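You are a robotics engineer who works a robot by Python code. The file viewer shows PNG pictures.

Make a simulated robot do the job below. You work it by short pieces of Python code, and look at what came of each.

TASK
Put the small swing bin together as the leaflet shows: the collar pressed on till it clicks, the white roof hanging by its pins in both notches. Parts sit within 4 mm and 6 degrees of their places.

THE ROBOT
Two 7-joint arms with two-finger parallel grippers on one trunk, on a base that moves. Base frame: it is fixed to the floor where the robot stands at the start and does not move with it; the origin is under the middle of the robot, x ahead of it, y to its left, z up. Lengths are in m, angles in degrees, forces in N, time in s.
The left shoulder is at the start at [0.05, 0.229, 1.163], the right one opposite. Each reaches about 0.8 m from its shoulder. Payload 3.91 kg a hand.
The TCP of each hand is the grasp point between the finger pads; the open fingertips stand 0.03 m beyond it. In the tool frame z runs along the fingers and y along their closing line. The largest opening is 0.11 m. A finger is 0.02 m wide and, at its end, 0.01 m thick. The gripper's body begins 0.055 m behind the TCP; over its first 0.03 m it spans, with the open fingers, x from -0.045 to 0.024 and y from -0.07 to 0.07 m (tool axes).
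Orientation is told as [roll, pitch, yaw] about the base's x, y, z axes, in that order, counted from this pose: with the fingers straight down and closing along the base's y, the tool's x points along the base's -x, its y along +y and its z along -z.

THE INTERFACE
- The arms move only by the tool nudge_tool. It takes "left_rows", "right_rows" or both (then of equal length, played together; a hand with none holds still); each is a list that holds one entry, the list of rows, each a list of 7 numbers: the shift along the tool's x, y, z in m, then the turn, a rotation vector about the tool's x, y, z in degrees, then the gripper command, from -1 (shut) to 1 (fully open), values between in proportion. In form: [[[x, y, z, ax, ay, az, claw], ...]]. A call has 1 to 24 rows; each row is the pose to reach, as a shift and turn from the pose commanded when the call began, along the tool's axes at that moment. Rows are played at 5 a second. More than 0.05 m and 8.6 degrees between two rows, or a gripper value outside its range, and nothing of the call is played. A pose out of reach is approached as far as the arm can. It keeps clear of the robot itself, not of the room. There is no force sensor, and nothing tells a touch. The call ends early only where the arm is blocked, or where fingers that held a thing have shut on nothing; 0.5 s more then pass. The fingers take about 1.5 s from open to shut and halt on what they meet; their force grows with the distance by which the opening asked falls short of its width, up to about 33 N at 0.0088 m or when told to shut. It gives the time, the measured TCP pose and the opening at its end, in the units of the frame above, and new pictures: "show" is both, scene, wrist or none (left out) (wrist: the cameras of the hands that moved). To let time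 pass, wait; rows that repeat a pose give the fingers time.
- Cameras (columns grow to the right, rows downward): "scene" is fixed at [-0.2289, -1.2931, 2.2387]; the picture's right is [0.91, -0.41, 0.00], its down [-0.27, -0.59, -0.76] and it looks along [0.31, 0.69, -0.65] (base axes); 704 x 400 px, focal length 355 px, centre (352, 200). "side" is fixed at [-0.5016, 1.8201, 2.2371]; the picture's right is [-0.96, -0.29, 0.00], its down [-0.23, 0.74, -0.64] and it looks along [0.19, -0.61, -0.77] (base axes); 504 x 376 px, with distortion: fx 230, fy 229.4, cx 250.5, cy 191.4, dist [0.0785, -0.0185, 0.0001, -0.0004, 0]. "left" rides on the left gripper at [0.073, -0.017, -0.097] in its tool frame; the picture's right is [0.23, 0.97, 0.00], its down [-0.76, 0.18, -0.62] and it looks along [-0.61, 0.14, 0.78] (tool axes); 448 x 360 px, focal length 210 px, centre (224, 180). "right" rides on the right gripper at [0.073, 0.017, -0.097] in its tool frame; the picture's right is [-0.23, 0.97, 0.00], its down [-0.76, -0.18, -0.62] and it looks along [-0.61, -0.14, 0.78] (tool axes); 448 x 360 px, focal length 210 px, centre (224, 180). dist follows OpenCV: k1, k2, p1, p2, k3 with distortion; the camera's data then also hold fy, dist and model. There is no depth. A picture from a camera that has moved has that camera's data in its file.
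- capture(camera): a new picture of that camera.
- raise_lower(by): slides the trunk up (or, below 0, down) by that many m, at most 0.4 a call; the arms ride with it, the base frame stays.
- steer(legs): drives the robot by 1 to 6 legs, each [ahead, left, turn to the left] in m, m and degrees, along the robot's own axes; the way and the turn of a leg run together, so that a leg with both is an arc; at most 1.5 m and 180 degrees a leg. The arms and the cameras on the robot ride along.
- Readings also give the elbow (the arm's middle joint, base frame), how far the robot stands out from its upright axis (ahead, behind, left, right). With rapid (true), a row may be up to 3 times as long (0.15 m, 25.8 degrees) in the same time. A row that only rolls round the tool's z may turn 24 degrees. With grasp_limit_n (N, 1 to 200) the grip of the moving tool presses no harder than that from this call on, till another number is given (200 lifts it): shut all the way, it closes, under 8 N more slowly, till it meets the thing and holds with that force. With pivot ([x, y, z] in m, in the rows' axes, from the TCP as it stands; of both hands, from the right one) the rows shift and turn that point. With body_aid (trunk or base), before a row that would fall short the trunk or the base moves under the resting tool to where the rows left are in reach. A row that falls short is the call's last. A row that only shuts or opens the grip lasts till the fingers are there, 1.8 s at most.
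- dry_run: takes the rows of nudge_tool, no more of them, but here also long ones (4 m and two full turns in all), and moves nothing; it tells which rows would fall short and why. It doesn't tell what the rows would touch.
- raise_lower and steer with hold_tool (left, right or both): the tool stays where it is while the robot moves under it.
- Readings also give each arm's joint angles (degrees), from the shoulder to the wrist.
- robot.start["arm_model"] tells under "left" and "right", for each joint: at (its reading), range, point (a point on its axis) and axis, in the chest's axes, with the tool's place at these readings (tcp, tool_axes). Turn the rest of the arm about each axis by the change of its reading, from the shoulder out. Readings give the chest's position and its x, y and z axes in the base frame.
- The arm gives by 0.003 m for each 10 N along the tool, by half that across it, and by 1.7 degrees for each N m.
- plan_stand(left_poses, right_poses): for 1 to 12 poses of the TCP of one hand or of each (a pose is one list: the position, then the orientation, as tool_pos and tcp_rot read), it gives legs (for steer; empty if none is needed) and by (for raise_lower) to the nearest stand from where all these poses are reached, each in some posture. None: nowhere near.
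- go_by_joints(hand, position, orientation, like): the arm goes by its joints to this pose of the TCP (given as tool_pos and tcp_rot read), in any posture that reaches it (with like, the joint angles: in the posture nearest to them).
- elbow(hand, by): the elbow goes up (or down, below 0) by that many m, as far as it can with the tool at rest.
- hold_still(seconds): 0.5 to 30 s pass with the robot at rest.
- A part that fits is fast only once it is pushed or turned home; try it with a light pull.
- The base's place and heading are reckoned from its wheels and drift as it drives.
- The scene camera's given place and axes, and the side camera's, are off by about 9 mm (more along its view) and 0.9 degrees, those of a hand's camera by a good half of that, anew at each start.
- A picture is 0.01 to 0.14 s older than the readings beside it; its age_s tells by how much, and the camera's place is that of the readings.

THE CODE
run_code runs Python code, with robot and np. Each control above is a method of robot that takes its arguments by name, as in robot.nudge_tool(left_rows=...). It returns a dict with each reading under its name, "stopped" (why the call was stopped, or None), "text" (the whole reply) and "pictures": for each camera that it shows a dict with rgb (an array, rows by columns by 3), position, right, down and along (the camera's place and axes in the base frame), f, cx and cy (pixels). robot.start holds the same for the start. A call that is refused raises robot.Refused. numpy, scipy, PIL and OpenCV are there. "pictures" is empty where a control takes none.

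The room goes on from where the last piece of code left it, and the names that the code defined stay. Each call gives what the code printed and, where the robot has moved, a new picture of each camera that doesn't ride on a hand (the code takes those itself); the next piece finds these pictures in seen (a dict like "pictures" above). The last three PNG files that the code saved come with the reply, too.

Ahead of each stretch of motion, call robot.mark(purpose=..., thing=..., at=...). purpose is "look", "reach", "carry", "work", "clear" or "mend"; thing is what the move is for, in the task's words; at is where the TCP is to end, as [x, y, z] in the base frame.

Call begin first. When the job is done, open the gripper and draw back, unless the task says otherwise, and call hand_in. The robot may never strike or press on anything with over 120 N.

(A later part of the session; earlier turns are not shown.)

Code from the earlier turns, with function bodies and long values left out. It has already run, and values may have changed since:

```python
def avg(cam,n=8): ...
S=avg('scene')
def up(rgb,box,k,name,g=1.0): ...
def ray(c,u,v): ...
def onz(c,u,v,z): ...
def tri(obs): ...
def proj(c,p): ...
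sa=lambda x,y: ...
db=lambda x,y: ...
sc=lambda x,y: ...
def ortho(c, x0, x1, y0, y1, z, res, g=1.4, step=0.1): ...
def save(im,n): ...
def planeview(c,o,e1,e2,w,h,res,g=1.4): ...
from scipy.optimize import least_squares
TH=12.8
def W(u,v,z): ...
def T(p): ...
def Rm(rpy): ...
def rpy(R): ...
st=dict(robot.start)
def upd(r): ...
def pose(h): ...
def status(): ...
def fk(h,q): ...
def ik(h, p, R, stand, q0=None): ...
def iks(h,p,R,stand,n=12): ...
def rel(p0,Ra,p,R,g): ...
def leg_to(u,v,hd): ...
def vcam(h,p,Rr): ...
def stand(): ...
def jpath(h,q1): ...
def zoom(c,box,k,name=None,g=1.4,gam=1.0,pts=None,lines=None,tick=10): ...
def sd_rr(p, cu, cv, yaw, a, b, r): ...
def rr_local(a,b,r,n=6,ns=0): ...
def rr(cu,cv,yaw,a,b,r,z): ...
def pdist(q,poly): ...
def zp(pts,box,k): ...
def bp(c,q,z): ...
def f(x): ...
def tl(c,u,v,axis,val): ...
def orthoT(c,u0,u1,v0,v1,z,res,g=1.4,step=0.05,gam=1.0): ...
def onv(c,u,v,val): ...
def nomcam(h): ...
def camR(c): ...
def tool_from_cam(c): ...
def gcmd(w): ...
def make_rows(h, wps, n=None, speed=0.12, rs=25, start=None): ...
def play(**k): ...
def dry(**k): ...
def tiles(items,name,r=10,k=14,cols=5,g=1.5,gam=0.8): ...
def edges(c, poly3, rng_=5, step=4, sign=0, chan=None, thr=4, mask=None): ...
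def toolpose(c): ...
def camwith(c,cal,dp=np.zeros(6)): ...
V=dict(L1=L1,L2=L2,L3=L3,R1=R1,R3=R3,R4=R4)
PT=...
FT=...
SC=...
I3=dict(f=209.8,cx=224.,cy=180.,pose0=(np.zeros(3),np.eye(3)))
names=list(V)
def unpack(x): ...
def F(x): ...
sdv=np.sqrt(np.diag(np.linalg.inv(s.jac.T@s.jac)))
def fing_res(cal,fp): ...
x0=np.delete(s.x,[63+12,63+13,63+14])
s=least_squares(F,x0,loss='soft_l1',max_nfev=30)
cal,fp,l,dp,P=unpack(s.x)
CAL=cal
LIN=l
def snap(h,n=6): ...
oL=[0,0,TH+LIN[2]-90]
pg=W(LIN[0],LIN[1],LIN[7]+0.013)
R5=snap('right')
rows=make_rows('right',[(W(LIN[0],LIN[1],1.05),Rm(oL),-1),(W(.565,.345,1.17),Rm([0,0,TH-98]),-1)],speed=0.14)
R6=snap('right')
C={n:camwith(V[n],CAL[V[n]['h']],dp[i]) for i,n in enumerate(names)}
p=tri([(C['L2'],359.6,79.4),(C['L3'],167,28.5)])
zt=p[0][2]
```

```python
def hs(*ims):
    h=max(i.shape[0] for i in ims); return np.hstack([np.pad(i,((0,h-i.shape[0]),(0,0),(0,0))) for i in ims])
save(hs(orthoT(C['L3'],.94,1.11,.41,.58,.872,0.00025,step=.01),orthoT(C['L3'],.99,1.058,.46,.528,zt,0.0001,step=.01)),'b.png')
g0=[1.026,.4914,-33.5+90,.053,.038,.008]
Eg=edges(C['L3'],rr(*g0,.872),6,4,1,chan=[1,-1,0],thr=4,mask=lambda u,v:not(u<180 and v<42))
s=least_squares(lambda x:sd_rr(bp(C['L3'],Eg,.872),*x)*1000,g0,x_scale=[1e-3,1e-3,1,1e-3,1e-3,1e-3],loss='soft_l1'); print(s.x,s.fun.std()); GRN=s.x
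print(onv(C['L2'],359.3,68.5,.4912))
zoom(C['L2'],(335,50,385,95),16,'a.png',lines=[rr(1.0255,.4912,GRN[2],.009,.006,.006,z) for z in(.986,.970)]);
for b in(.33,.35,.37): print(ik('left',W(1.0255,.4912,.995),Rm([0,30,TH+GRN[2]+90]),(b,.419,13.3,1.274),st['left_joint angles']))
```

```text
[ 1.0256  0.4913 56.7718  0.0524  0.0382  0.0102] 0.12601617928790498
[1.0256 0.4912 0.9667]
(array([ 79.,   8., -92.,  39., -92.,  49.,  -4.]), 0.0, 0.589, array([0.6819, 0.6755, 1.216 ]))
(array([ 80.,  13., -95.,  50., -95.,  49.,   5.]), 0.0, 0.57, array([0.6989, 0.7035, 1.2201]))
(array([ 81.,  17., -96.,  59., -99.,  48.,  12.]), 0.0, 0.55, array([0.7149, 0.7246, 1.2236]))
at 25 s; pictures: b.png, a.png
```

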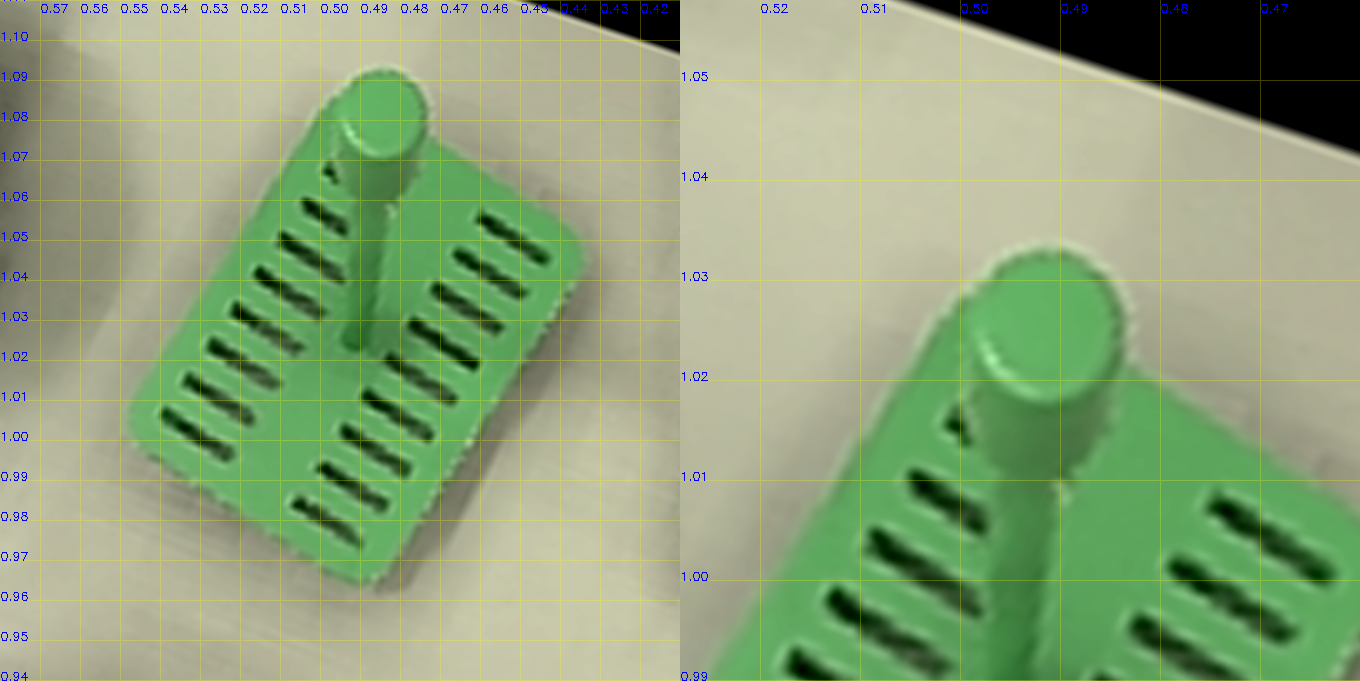

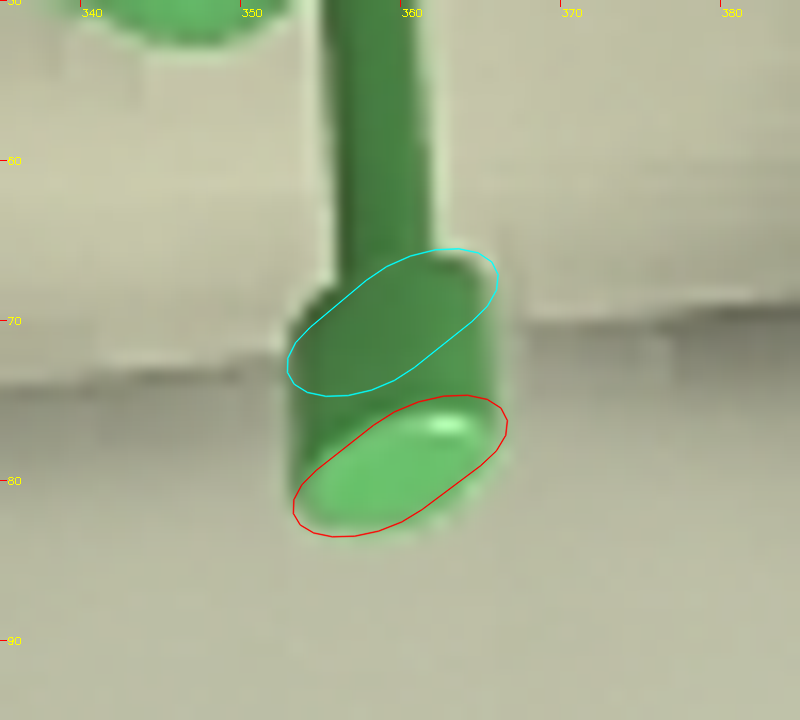

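```python
KN=W(1.0256,.4913,.977)
oG=[0,40,TH+GRN[2]-90+50+180-360]; RG=Rm(oG); pG=KN-0.018*RG[:,2]
print(oG,T(pG),ik('left',pG,RG,(.355,.419,13.3,1.274),st['left_joint angles']))
robot.mark(purpose='reach',thing='green drain insert',at=pG.tolist())
upd(robot.steer(legs=[[0.145,0,0]])); status()
rows=make_rows('left',[(pG+[0,0,0.045],RG,gcmd(0.05))],rs=26)
dry(left=rows)
play(left=rows); status()
L4=snap('left')
zoom(L4,(0,0,448,280),3,'a.png',tick=20,lines=[rr(*GRN,.872),rr(1.0256,.4913,0,.008,.008,.008,.986)]);
```

```text
[0, 40, np.float64(-150.4281508700396)] [1.0145 0.488  0.9908] (array([  79.,    8.,  -99.,   60., -135.,   66.,   84.]), 0.0, 0.549, array([0.7066, 0.672 , 1.2126]))
t 26.4 stopped None base [0.2477, 0.4908, 13.0] [0.3503 0.4237] chest [0.246, 0.4882, 1.2739] out [0.735, 0.295, 0.361, 0.431]
left uvz [1.0263 0.5008 1.1197] [0.1, 29.8, 159.2] w 0.11 q [91.6, 16.6, -91.1, 54.9, -90.8, 60.6, 4.9] elb [0.6956 0.7213 1.2809]
right uvz [0.7104 0.3461 1.1693] [-0.2, -0.1, -85.2] w 0.087 q [110.9, 31.0, -96.1, 115.7, -71.6, 86.8, 1.5] elb [0.6563 0.0515 1.3686]
every row is in reach
["left joints allow a turn about the tool's z of: [260.0, -110.0]"]
t 28.8 stopped None base [0.2482, 0.4909, 13.0] [0.3508 0.4237] chest [0.2459, 0.4882, 1.2739] out [0.703, 0.295, 0.32, 0.431]
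left uvz [1.0138 0.4892 1.0355] [0.2, 40.1, -150.2] w 0.0515 q [87.3, 7.4, -104.8, 60.8, -126.4, 65.8, 84.0] elb [0.703  0.6715 1.2539]
right uvz [0.7103 0.3461 1.1695] [-0.2, -0.1, -85.2] w 0.087 q [110.9, 31.0, -96.1, 115.7, -71.6, 86.9, 1.5] elb [0.6563 0.0515 1.3686]
at 29 s; pictures: scene, side, a.png
```

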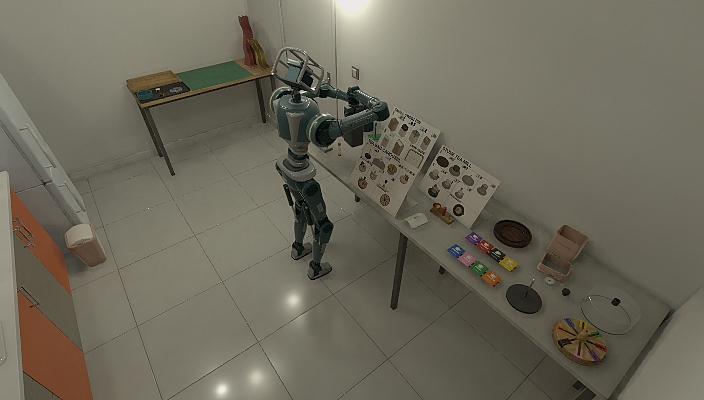

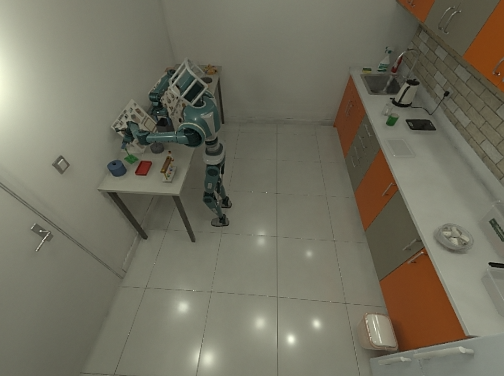

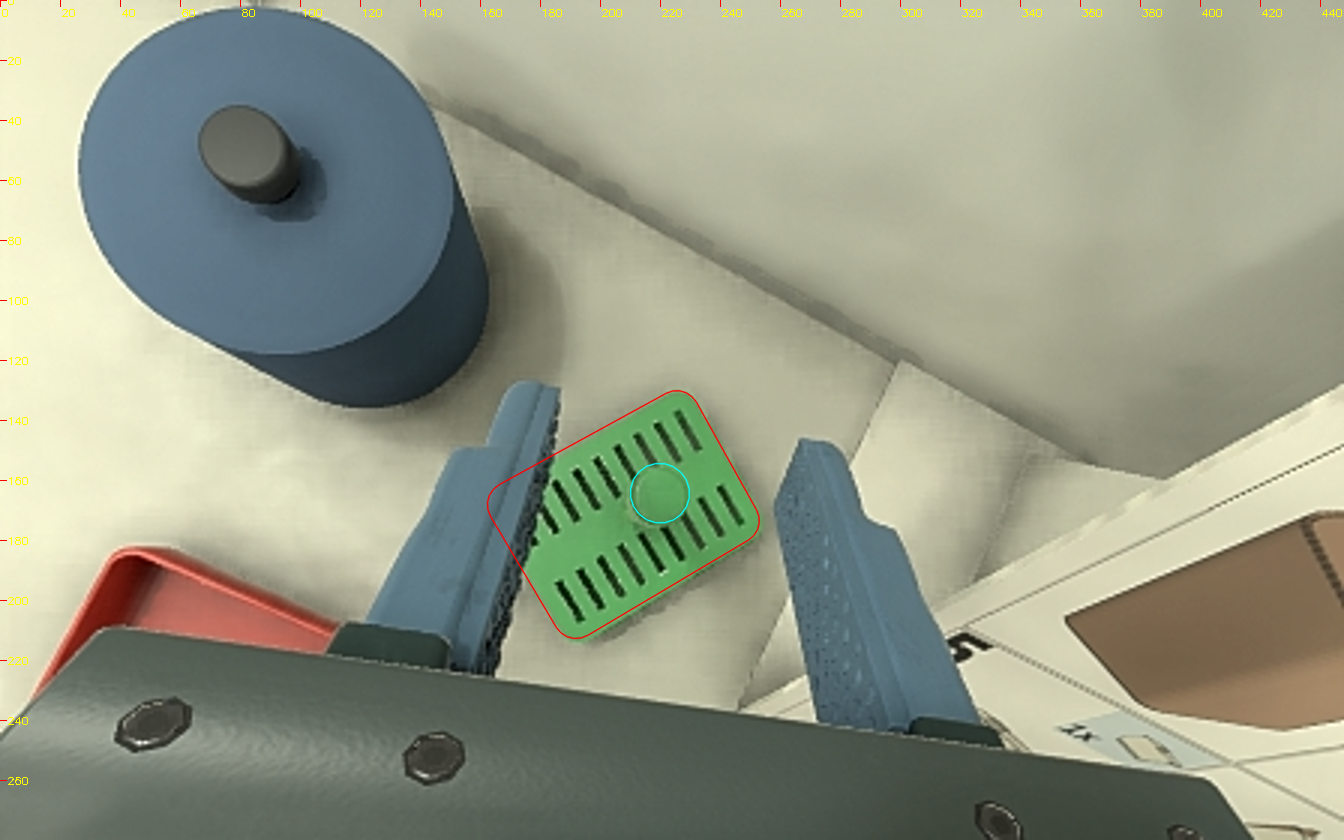

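```python
Eg=edges(L4,rr(*GRN,.872),5,4,1,chan=[1,-1,0],thr=4,mask=lambda u,v:u>190 or v>195)
s=least_squares(lambda x:sd_rr(bp(L4,Eg,.872),*x,*GRN[3:])*1000,GRN[:3],x_scale=[1e-3,1e-3,1],loss='soft_l1'); print(s.x,s.fun.std(),s.fun.mean()); G2=np.r_[s.x,GRN[3:]]
print('back edge',bp(L4,[(160,41),(240,86.5),(300,120)],.861))
KN=W(G2[0],G2[1],.977); pG=KN-0.017*RG[:,2]
rows=make_rows('left',[(pG,RG,gcmd(0.036))],speed=0.07); rows=np.vstack([rows,np.r_[rows[-1,:6],-1]])
play(left=rows,grasp_limit_n=25); status()
L5=snap('left')
zoom(L5,(100,80,340,260),5,'a.png',tick=20,lines=[rr(*G2,.872),rr(*G2[:2],0,.008,.008,.008,.986)]);
```

```text
[ 1.0252  0.4899 57.5124] 0.11645709972309351 0.003881742838097738
back edge [[1.1529 0.6291 0.861 ]
 [1.1542 0.506  0.861 ]
 [1.1561 0.4046 0.861 ]]
["left joints allow a turn about the tool's z of: [260.0, -100.0]"]
t 31.2 stopped None base [0.2482, 0.4909, 13.0] [0.3508 0.4237] chest [0.2459, 0.4882, 1.2739] out [0.698, 0.295, 0.308, 0.431]
left uvz [1.0146 0.486  0.9905] [-0.3, 39.9, -150.8] w 0.0147 q [82.6, 5.0, -106.2, 55.8, -128.9, 62.0, 84.7] elb [0.7037 0.6601 1.2298]
right uvz [0.7104 0.3461 1.1695] [-0.2, -0.1, -85.2] w 0.087 q [110.9, 31.0, -96.1, 115.7, -71.6, 86.9, 1.5] elb [0.6563 0.0515 1.3686]
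at 31 s; pictures: scene, side, a.png
```

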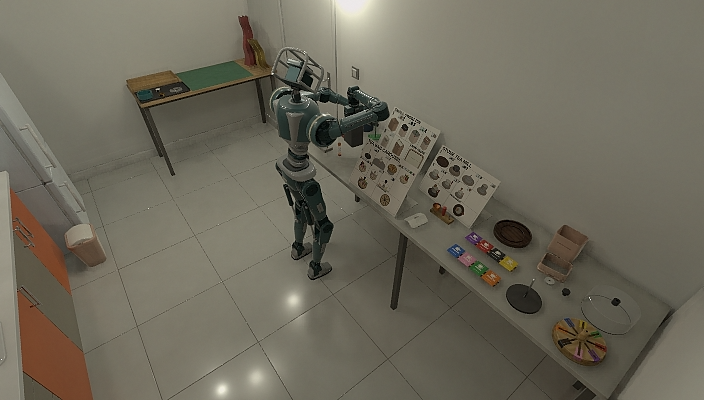

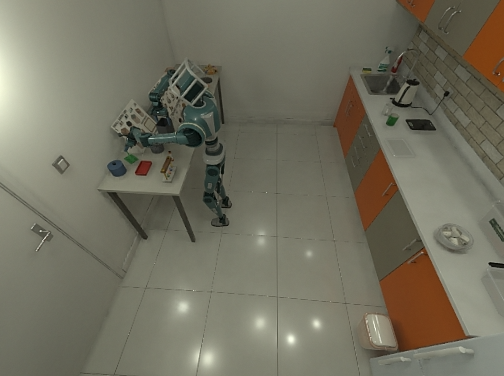

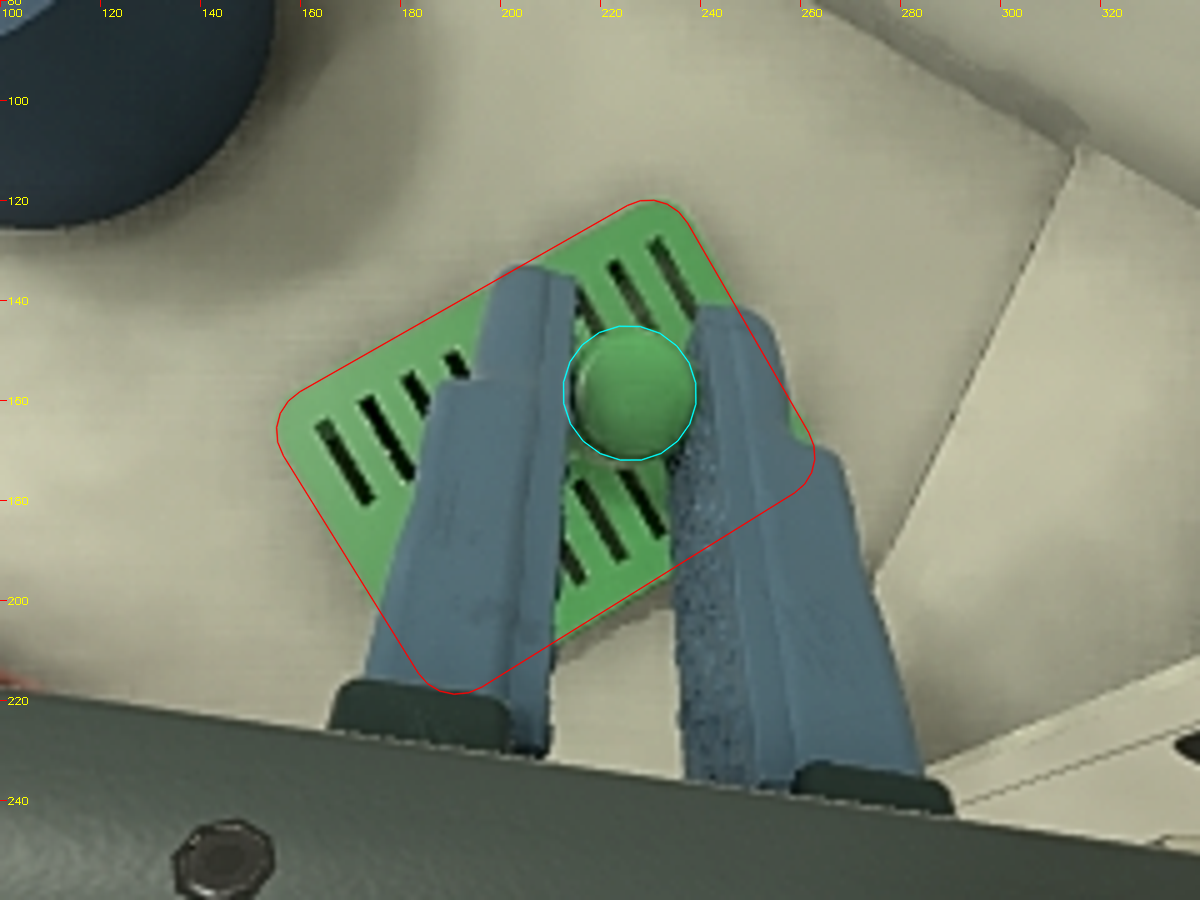

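```python
robot.mark(purpose='carry',thing='green drain insert',at=W(.78,.595,1.22).tolist())
Rc=Rm([0,40,TH-40+180])
rows=make_rows('left',[(pG+W(-0.008,0.003,0.06),RG,-1),(W(.78,.595,1.22),Rc,-1)],speed=0.15,rs=26)
dry(left=rows); play(left=rows); status()
L6=snap('left')
save(hs(zoom(L5,(130,100,300,240),4,tick=20),zoom(L6,(130,100,300,240),4,tick=20)),'a.png')
```

```text
every row is in reach
Traceback (most recent call last):
  File "code30", line 5, in <module>
    dry(left=rows); play(left=rows); status()
                    ~~~~^^^^^^^^^^^
  File "code21", line 29, in play
    r=upd(robot.nudge_tool(**kw))
          ~~~~~~~~~~~~~~~~^^^^^^
Refused: row 10 steps farther than a row can; nothing moved
at 31 s; pictures: scene, side
```

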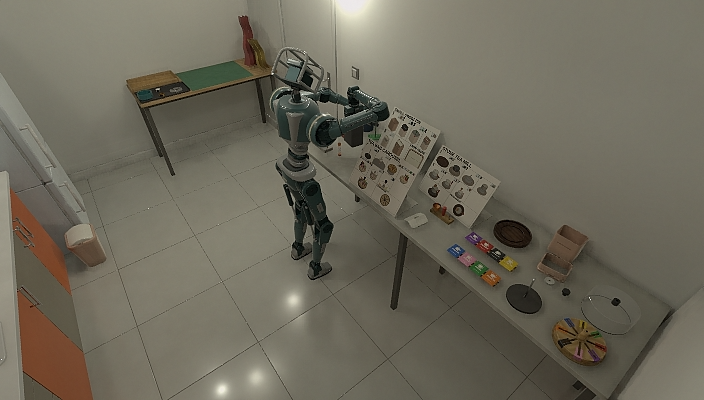

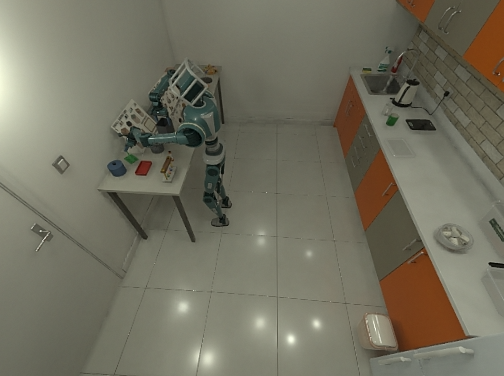

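```python
_mr=make_rows
def ok_rows(rows):
    X=np.vstack([np.zeros(7),rows]); dp=np.linalg.norm(np.diff(X[:,:3],axis=0),axis=1).max(); da=np.linalg.norm(np.diff(X[:,3:6],axis=0),axis=1).max(); return dp<0.047 and da<8.3
def make_rows(h,wps,n=None,**k):
    rows=_mr(h,wps,n,**k)
    while not ok_rows(rows) and len(rows)<24: rows=_mr(h,wps,len(rows)+1,**k)
    assert ok_rows(rows),'too long'
    return rows
rows=make_rows('left',[(pG+W(-0.008,0.003,0.06),RG,-1),(W(.78,.595,1.22),Rc,-1)],speed=0.15,rs=26)
play(left=rows); status()
L6=snap('left')
save(hs(zoom(L5,(130,100,300,240),4,tick=20),zoom(L6,(130,100,300,240),4,tick=20)),'a.png')
```

```text
["left joints allow a turn about the tool's z of: [190.0, -140.0]"]
t 34.8 stopped None base [0.2482, 0.4909, 13.0] [0.3508 0.4237] chest [0.246, 0.4881, 1.2738] out [0.465, 0.295, 0.564, 0.431]
left uvz [0.7794 0.5939 1.2199] [-0.2, 39.9, 152.8] w 0.0147 q [110.0, 65.8, -92.8, 127.7, -90.5, 60.6, 25.9] elb [0.5316 0.9281 1.32  ]
right uvz [0.7105 0.346  1.1695] [-0.2, -0.1, -85.2] w 0.087 q [110.9, 31.1, -96.1, 115.7, -71.6, 86.9, 1.5] elb [0.6558 0.0506 1.3711]
at 35 s; pictures: scene, side, a.png
```

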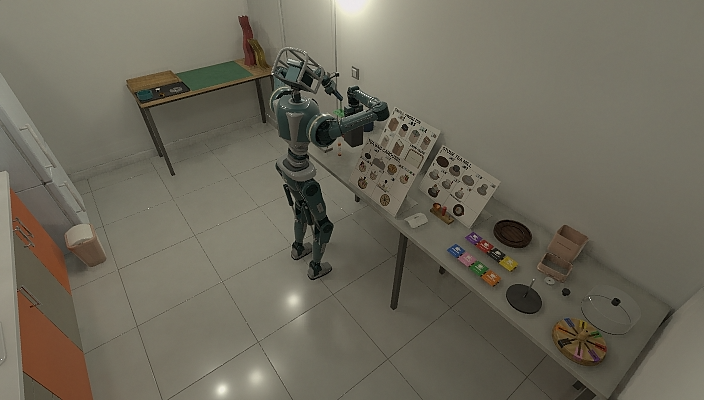

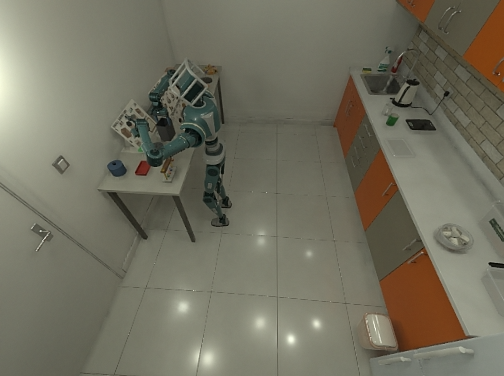

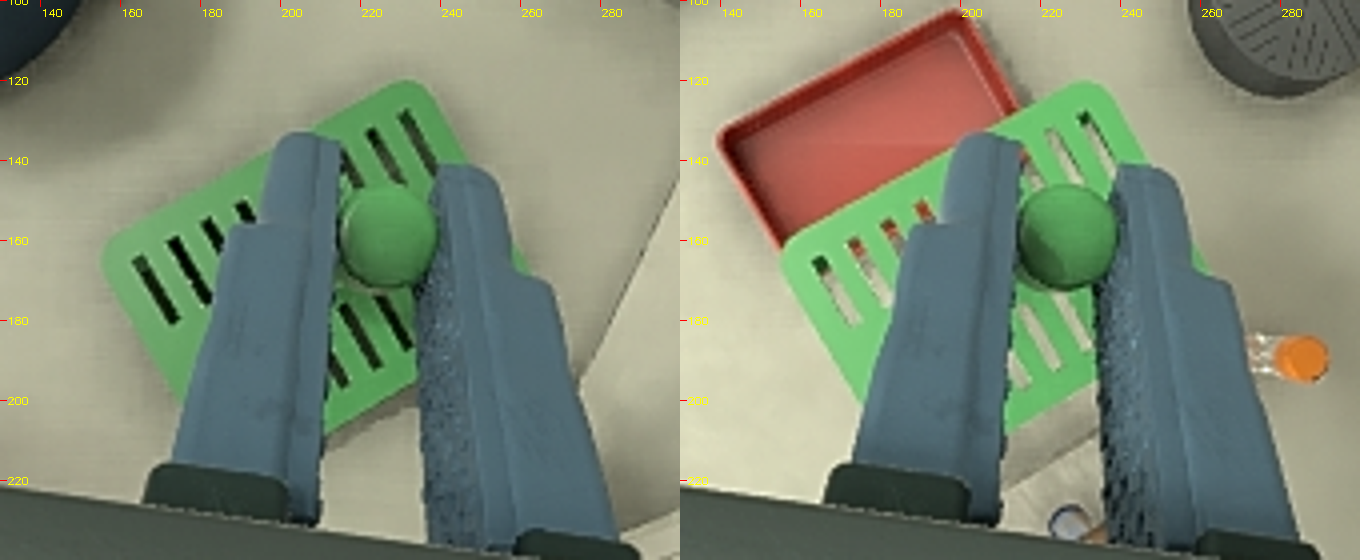

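```python
def legs_to(pts):
    x,y,h=st['robot x, y, heading']; cur=np.array([x,y]); out=[]
    for u,v,hd in pts:
        d=W(u,v,0)[:2]-cur; dh=hd-h; a=np.radians(h+dh/2); k=1 if abs(dh)<1e-3 else np.radians(dh/2)/np.sin(np.radians(dh/2))
        out.append([float(k*(d[0]*np.cos(a)+d[1]*np.sin(a))),float(k*(-d[0]*np.sin(a)+d[1]*np.cos(a))),float(dh)]); cur=cur+d; h=hd
    return out
robot.mark(purpose='carry',thing='dark liner and green drain insert, to the bin body',at=W(1.07,-.92,1.15).tolist())
upd(robot.steer(legs=legs_to([(.13,.39,TH),(.13,-.50,TH),(.28,-.82,TH+6)]))); status()
L7=snap('left'); R7=snap('right')
zoom(L7,(0,0,448,280),3,'a.png',tick=20); zoom(R7,(0,0,448,280),3,'b.png',1.6,tick=20);
```

```text
t 47.4 stopped None base [0.4499, -0.7312, 18.7] [ 0.2767 -0.8127] chest [0.4492, -0.7304, 1.2754] out [0.465, 0.295, 0.565, 0.43]
left uvz [ 0.6893 -0.5967  1.2197] [-0.2, 40.0, 158.6] w 0.0147 q [109.9, 65.8, -92.8, 127.8, -90.7, 60.6, 26.0] elb [ 0.4081 -0.2909  1.3201]
right uvz [ 0.6446 -0.85    1.1696] [-0.1, -0.2, -79.5] w 0.087 q [110.9, 31.1, -96.1, 115.7, -71.6, 86.9, 1.5] elb [ 0.6236 -1.1524  1.3682]
at 47 s; pictures: scene, side, a.png, b.png
```

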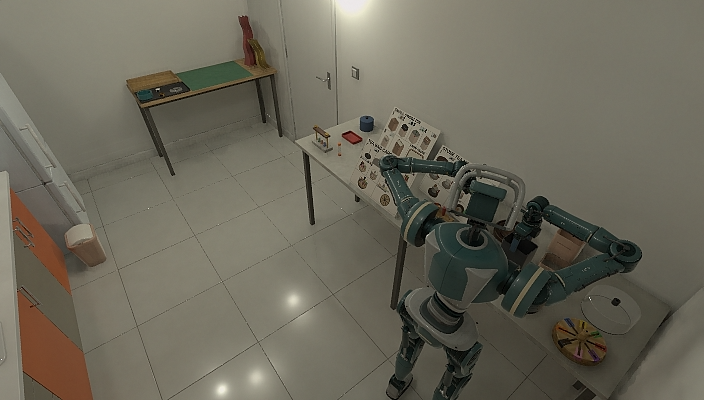

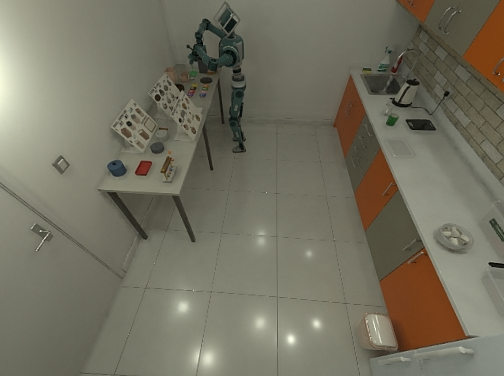

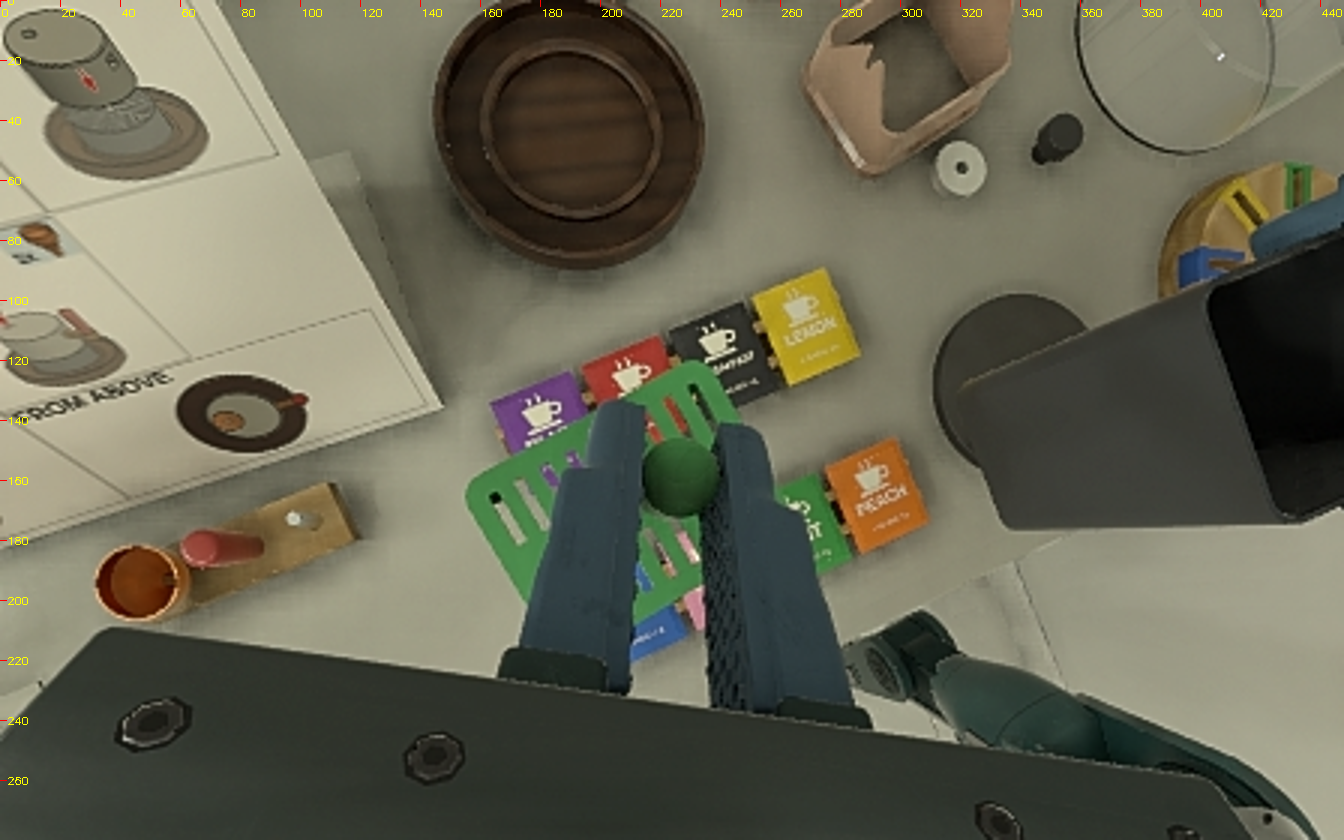

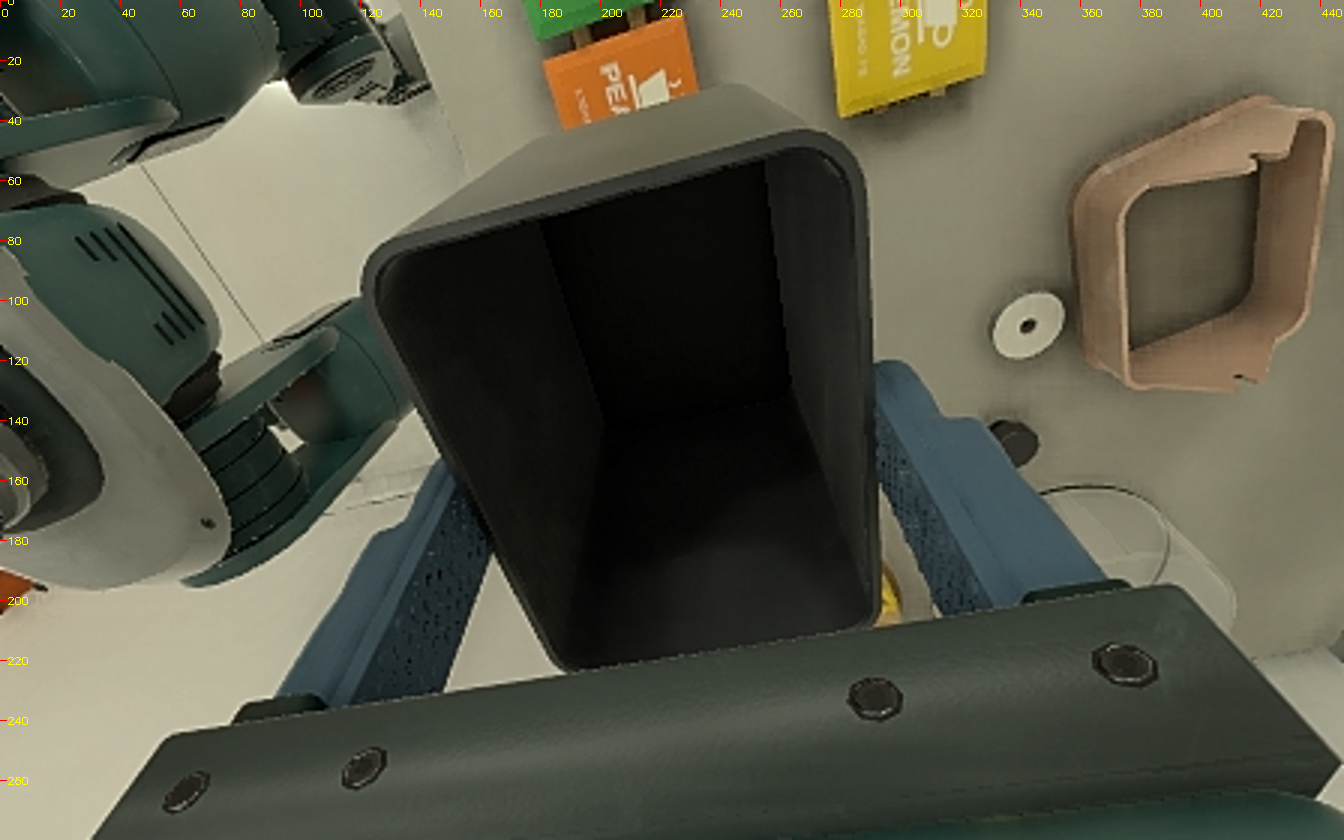

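```python
print('edge L',bp(L7,[(282,206),(357,179),(12,229)],.861)); print('edge R',bp(R7,[(138,4),(155,57)],.861))
p=tri([(L7,320.6,56),(R7,342.8,108.7)]); print('washer',T(p[0]),p[1], 'scene',bp(S,[(549.5,280.3)],.88))
print('post',bp(S,[(533.6,279.5)],.99),bp(S,[(533.6,279.5)],1.01),bp(S,[(524.3,297)],.885))
for z in(.88,.92,.96,1.0): print(z,bp(R7,[(73,110),(76,172),(102,160),(112,115)],z)[:,:2]-[.2767,-.8127])
save(orthoT(L7,.45,1.15,-1.35,-.3,.865,0.0008),'a.png')
save(hs(zoom(L7,(260,0,345,65),8,g=1.5),zoom(R7,(350,25,448,135),8,g=1.7)),'b.png')
```

```text
edge L [[ 0.5556 -0.7438  0.861 ]
 [ 0.5338 -0.9508  0.861 ]
 [ 0.7538 -0.21    0.861 ]]
edge R [[ 0.5419 -0.7328  0.861 ]
 [ 0.5344 -0.8024  0.861 ]]
washer [ 0.8458 -0.9769  0.8681] [0.0009, 0.0009] scene [[ 0.8337 -0.9554  0.88  ]]
post [[ 0.6744 -0.9327  0.99  ]] [[ 0.6554 -0.9371  1.01  ]] [[ 0.6544 -0.938   0.885 ]]
0.88 [[ 0.0741 -0.0267]
 [-0.0207 -0.1511]
 [ 0.0581 -0.1383]
 [ 0.1396 -0.0546]]
0.92 [[ 0.1064 -0.0205]
 [ 0.0213 -0.1321]
 [ 0.092  -0.1206]
 [ 0.1651 -0.0455]]
0.96 [[ 0.1386 -0.0142]
 [ 0.0633 -0.1131]
 [ 0.1259 -0.1029]
 [ 0.1907 -0.0364]]
1.0 [[ 0.1709 -0.0079]
 [ 0.1053 -0.0941]
 [ 0.1598 -0.0852]
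 [ 0.2163 -0.0273]]
at 47 s; pictures: a.png, b.png
```

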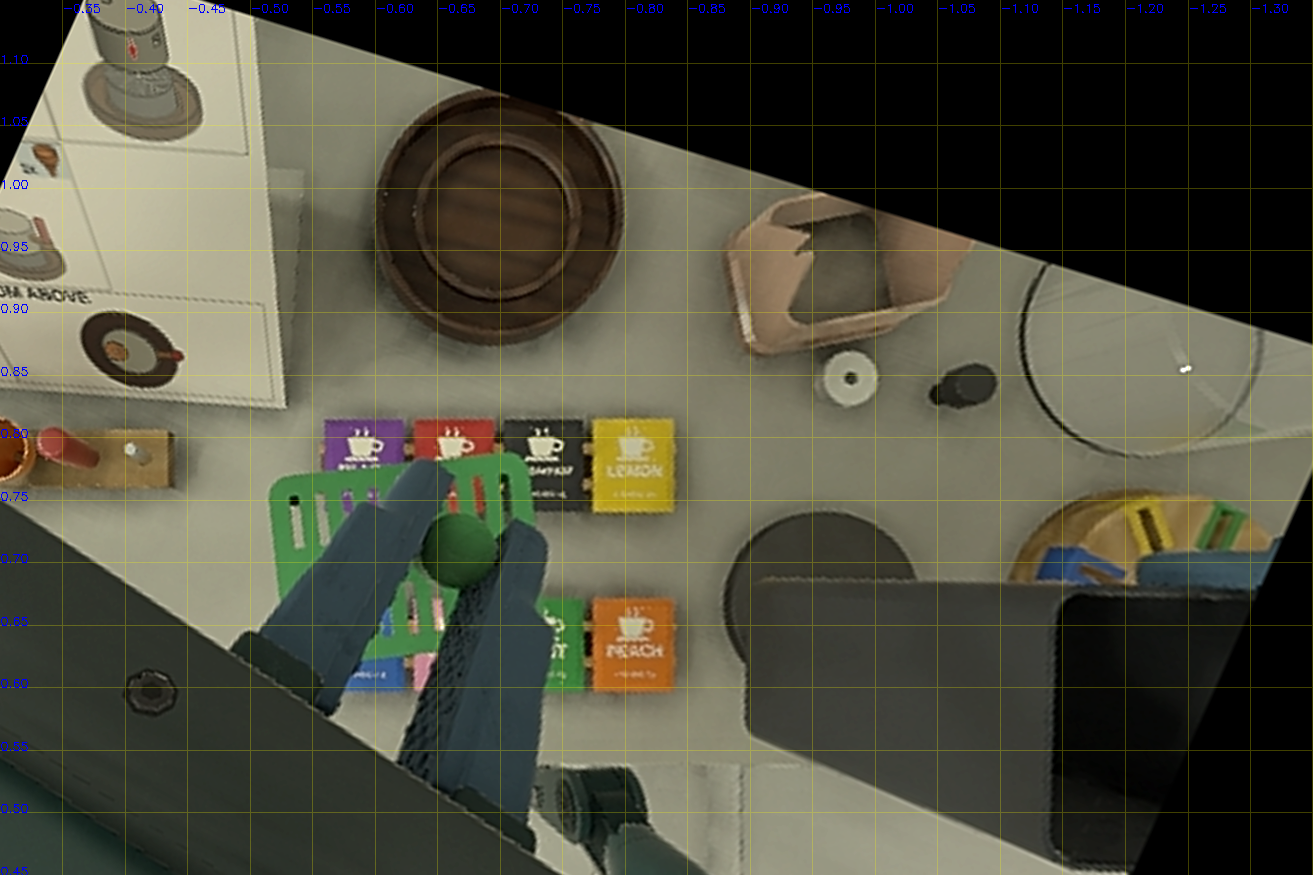

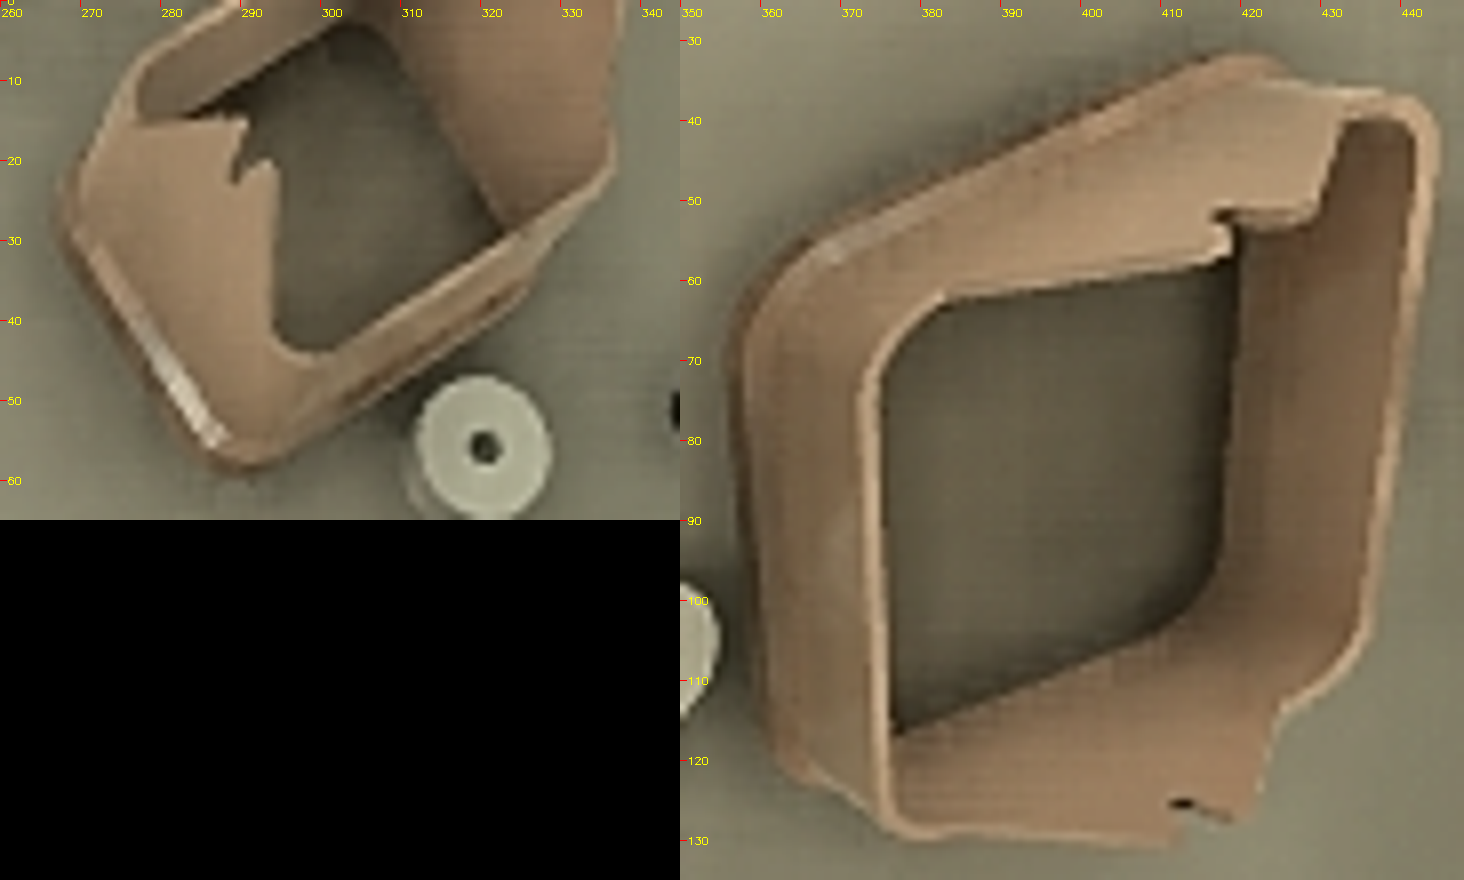

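```python
sd=(.442,-.875,TH+10,1.274)
for z in(1.16,1.015): print(ik('right',W(1.07,-.925,z),Rm([0,0,TH-90]),sd,st['right_joint angles']))
Rb_=Rm([0,40,TH-40+180])
for z in(1.145,.982): print(ik('left',W(1.07,-.925,z)-0.017*Rb_[:,2],Rb_,sd,st['left_joint angles']))
upd(robot.steer(legs=legs_to([sd[:3]]))); status()
L8=snap('left'); R8=snap('right')
zoom(L8,(0,0,448,280),3,'a.png',tick=20); zoom(R8,(0,0,448,280),3,'b.png',1.6,tick=20);
```

```text
(array([ 102.,   17., -101.,   50.,  -77.,   92.,  -48.]), 0.0, 0.569, array([ 0.8351, -1.1119,  1.334 ]))
(array([  89.,   17., -105.,   51.,  -81.,   78.,  -47.]), 0.0, 0.568, array([ 0.8409, -1.1103,  1.2647]))
(array([ 96.,  -3., -94.,  57., -92.,  50.,  13.]), 0.0, 0.554, array([ 0.7602, -0.6222,  1.3027]))
(array([  79.,   -6., -100.,   50., -100.,   37.,   12.]), 0.0, 0.569, array([ 0.7561, -0.639 ,  1.2134]))
t 53.3 stopped stopped in leg 1: the robot was blocked (the scanner: something stands in the base's way); the commanded pose is now the measured one base [0.5861, -0.7524, 22.2] [ 0.4048 -0.8636] chest [0.5826, -0.7498, 1.2743] out [0.465, 0.295, 0.564, 0.431]
left uvz [ 0.8019 -0.6224  1.218 ] [-0.2, 39.9, 161.8] w 0.0147 q [109.9, 65.8, -92.8, 127.8, -90.7, 60.6, 26.0] elb [ 0.5049 -0.331   1.322 ]
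right uvz [ 0.7708 -0.8785  1.1699] [-0.3, -0.2, -76.3] w 0.087 q [110.9, 31.0, -96.1, 115.7, -71.6, 86.9, 1.5] elb [ 0.7673 -1.1781  1.3696]
at 53 s; pictures: scene, side, a.png, b.png
```

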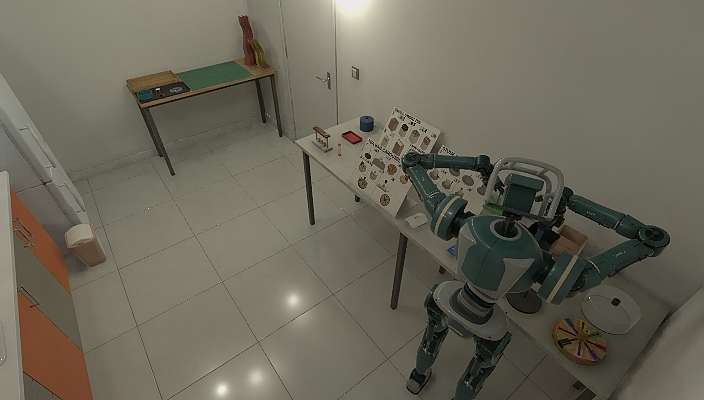

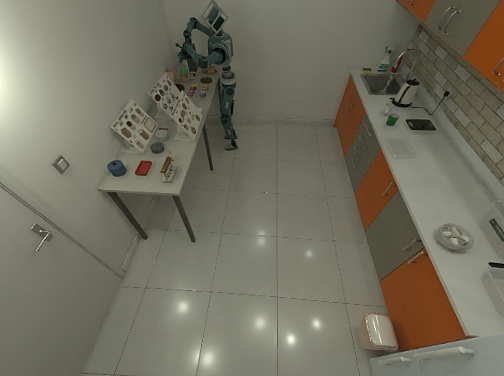

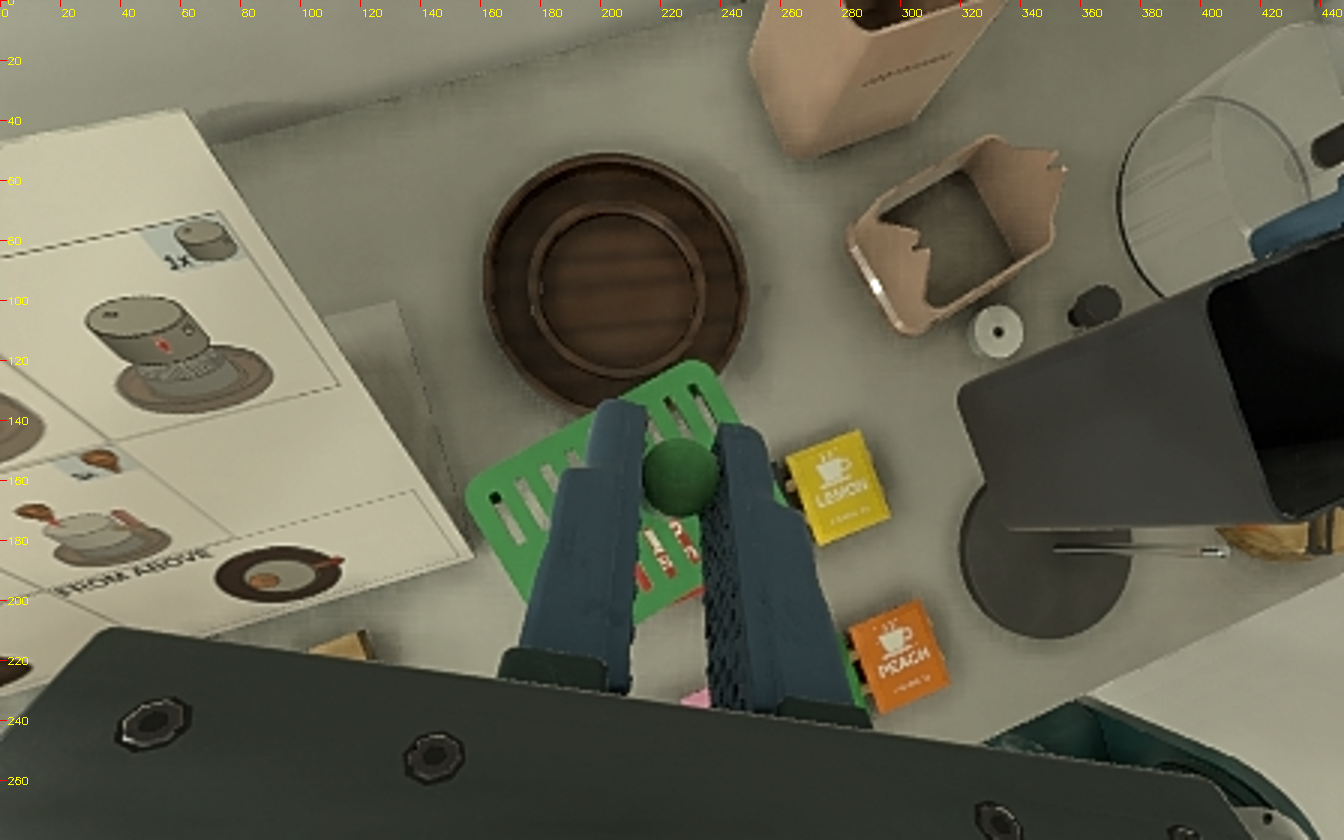

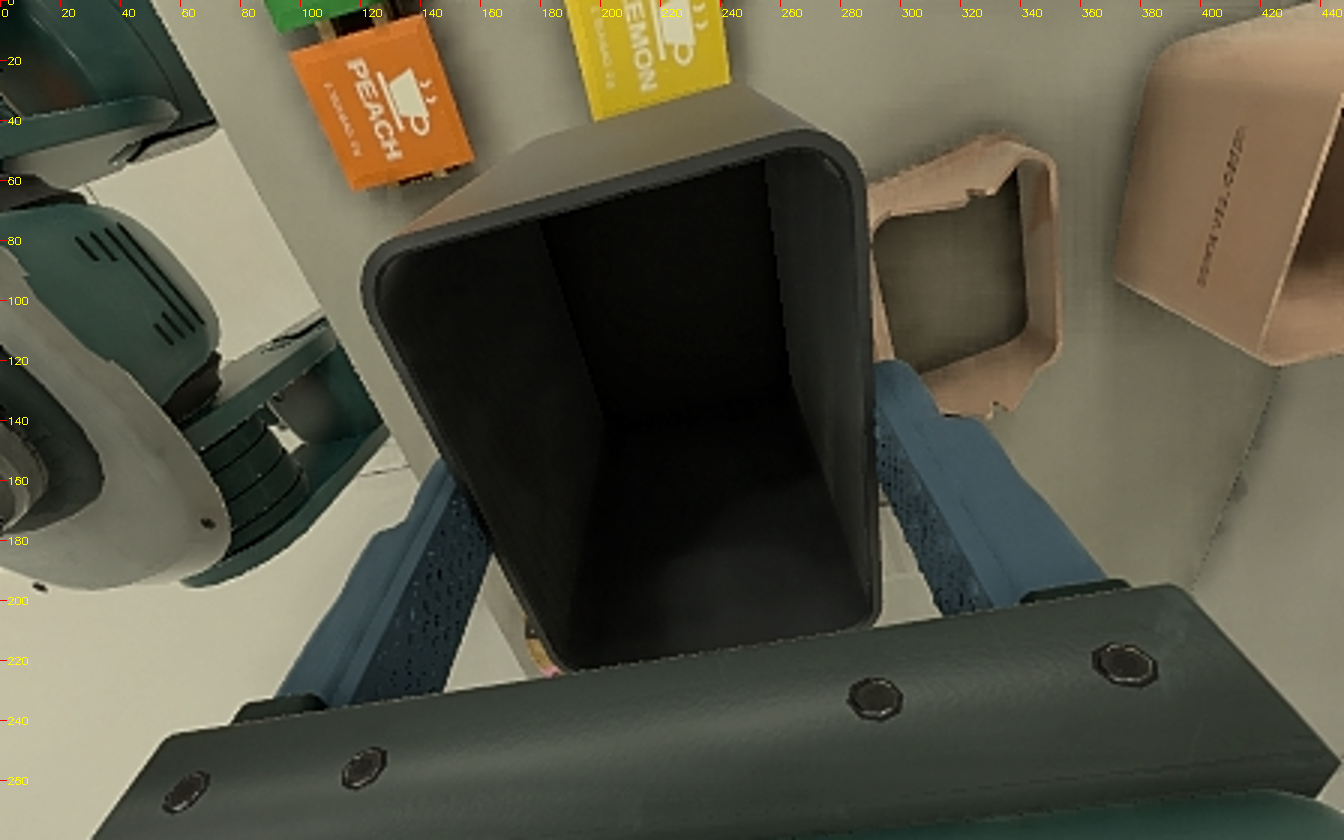

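```python
save(hs(zoom(L8,(240,0,345,65),7,g=1.5),zoom(R8,(360,0,448,135),7,g=1.7)),'b.png')
CH=[1,-1,0]
print('front edge',bp(L8,[(330,247),(360,233),(446,193)],.861),bp(R8,[(53,2),(72,42),(108,104),(146,175)],.861))
print('back edge',bp(L8,[(90,44),(160,24),(230,4)],.861),bp(R8,[(426,124),(398,195)],.861))
print(bp(L8,[(251,21),(262,49),(272,52),(304,40.5)],.861),bp(R8,[(386,21),(379,50),(372,90),(400,12),(430,2.5)],.861))
for z in(.975,.985): print(bp(L8,[(283,7),(292,11),(328,1)],z),bp(R8,[(446,32),(432,75),(420,115),(440,120)],z))
```

```text
front edge [[ 0.5352 -0.8556  0.861 ]
 [ 0.5354 -0.9435  0.861 ]
 [ 0.5356 -1.2185  0.861 ]] [[ 0.5391 -0.7386  0.861 ]
 [ 0.5342 -0.7888  0.861 ]
 [ 0.5367 -0.8926  0.861 ]
 [ 0.5333 -1.0684  0.861 ]]
back edge [[ 1.152  -0.5049  0.861 ]
 [ 1.1542 -0.6584  0.861 ]
 [ 1.1566 -0.8263  0.861 ]] [[ 1.151  -1.0656  0.861 ]
 [ 1.1523 -1.2662  0.861 ]]
[[ 1.1072 -0.8606  0.861 ]
 [ 1.0387 -0.8628  0.861 ]
 [ 1.0253 -0.884   0.861 ]
 [ 1.0289 -0.9719  0.861 ]] [[ 1.0289 -0.8679  0.861 ]
 [ 1.0274 -0.9068  0.861 ]
 [ 1.0297 -0.972   0.861 ]
 [ 1.0468 -0.8606  0.861 ]
 [ 1.0867 -0.8581  0.861 ]]
[[ 1.0433 -0.8666  0.975 ]
 [ 1.0322 -0.8808  0.975 ]
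 [ 1.0317 -0.957   0.975 ]] [[ 1.0313 -0.876   0.975 ]
 [ 1.0332 -0.9223  0.975 ]
 [ 1.0367 -0.9766  0.975 ]
 [ 1.0675 -0.9908  0.975 ]]
[[ 1.0367 -0.8594  0.985 ]
 [ 1.0259 -0.8732  0.985 ]
 [ 1.0254 -0.9473  0.985 ]] [[ 1.0231 -0.8736  0.985 ]
 [ 1.0249 -0.9184  0.985 ]
 [ 1.0283 -0.9708  0.985 ]
 [ 1.0581 -0.9845  0.985 ]]
at 53 s; pictures: b.png
```

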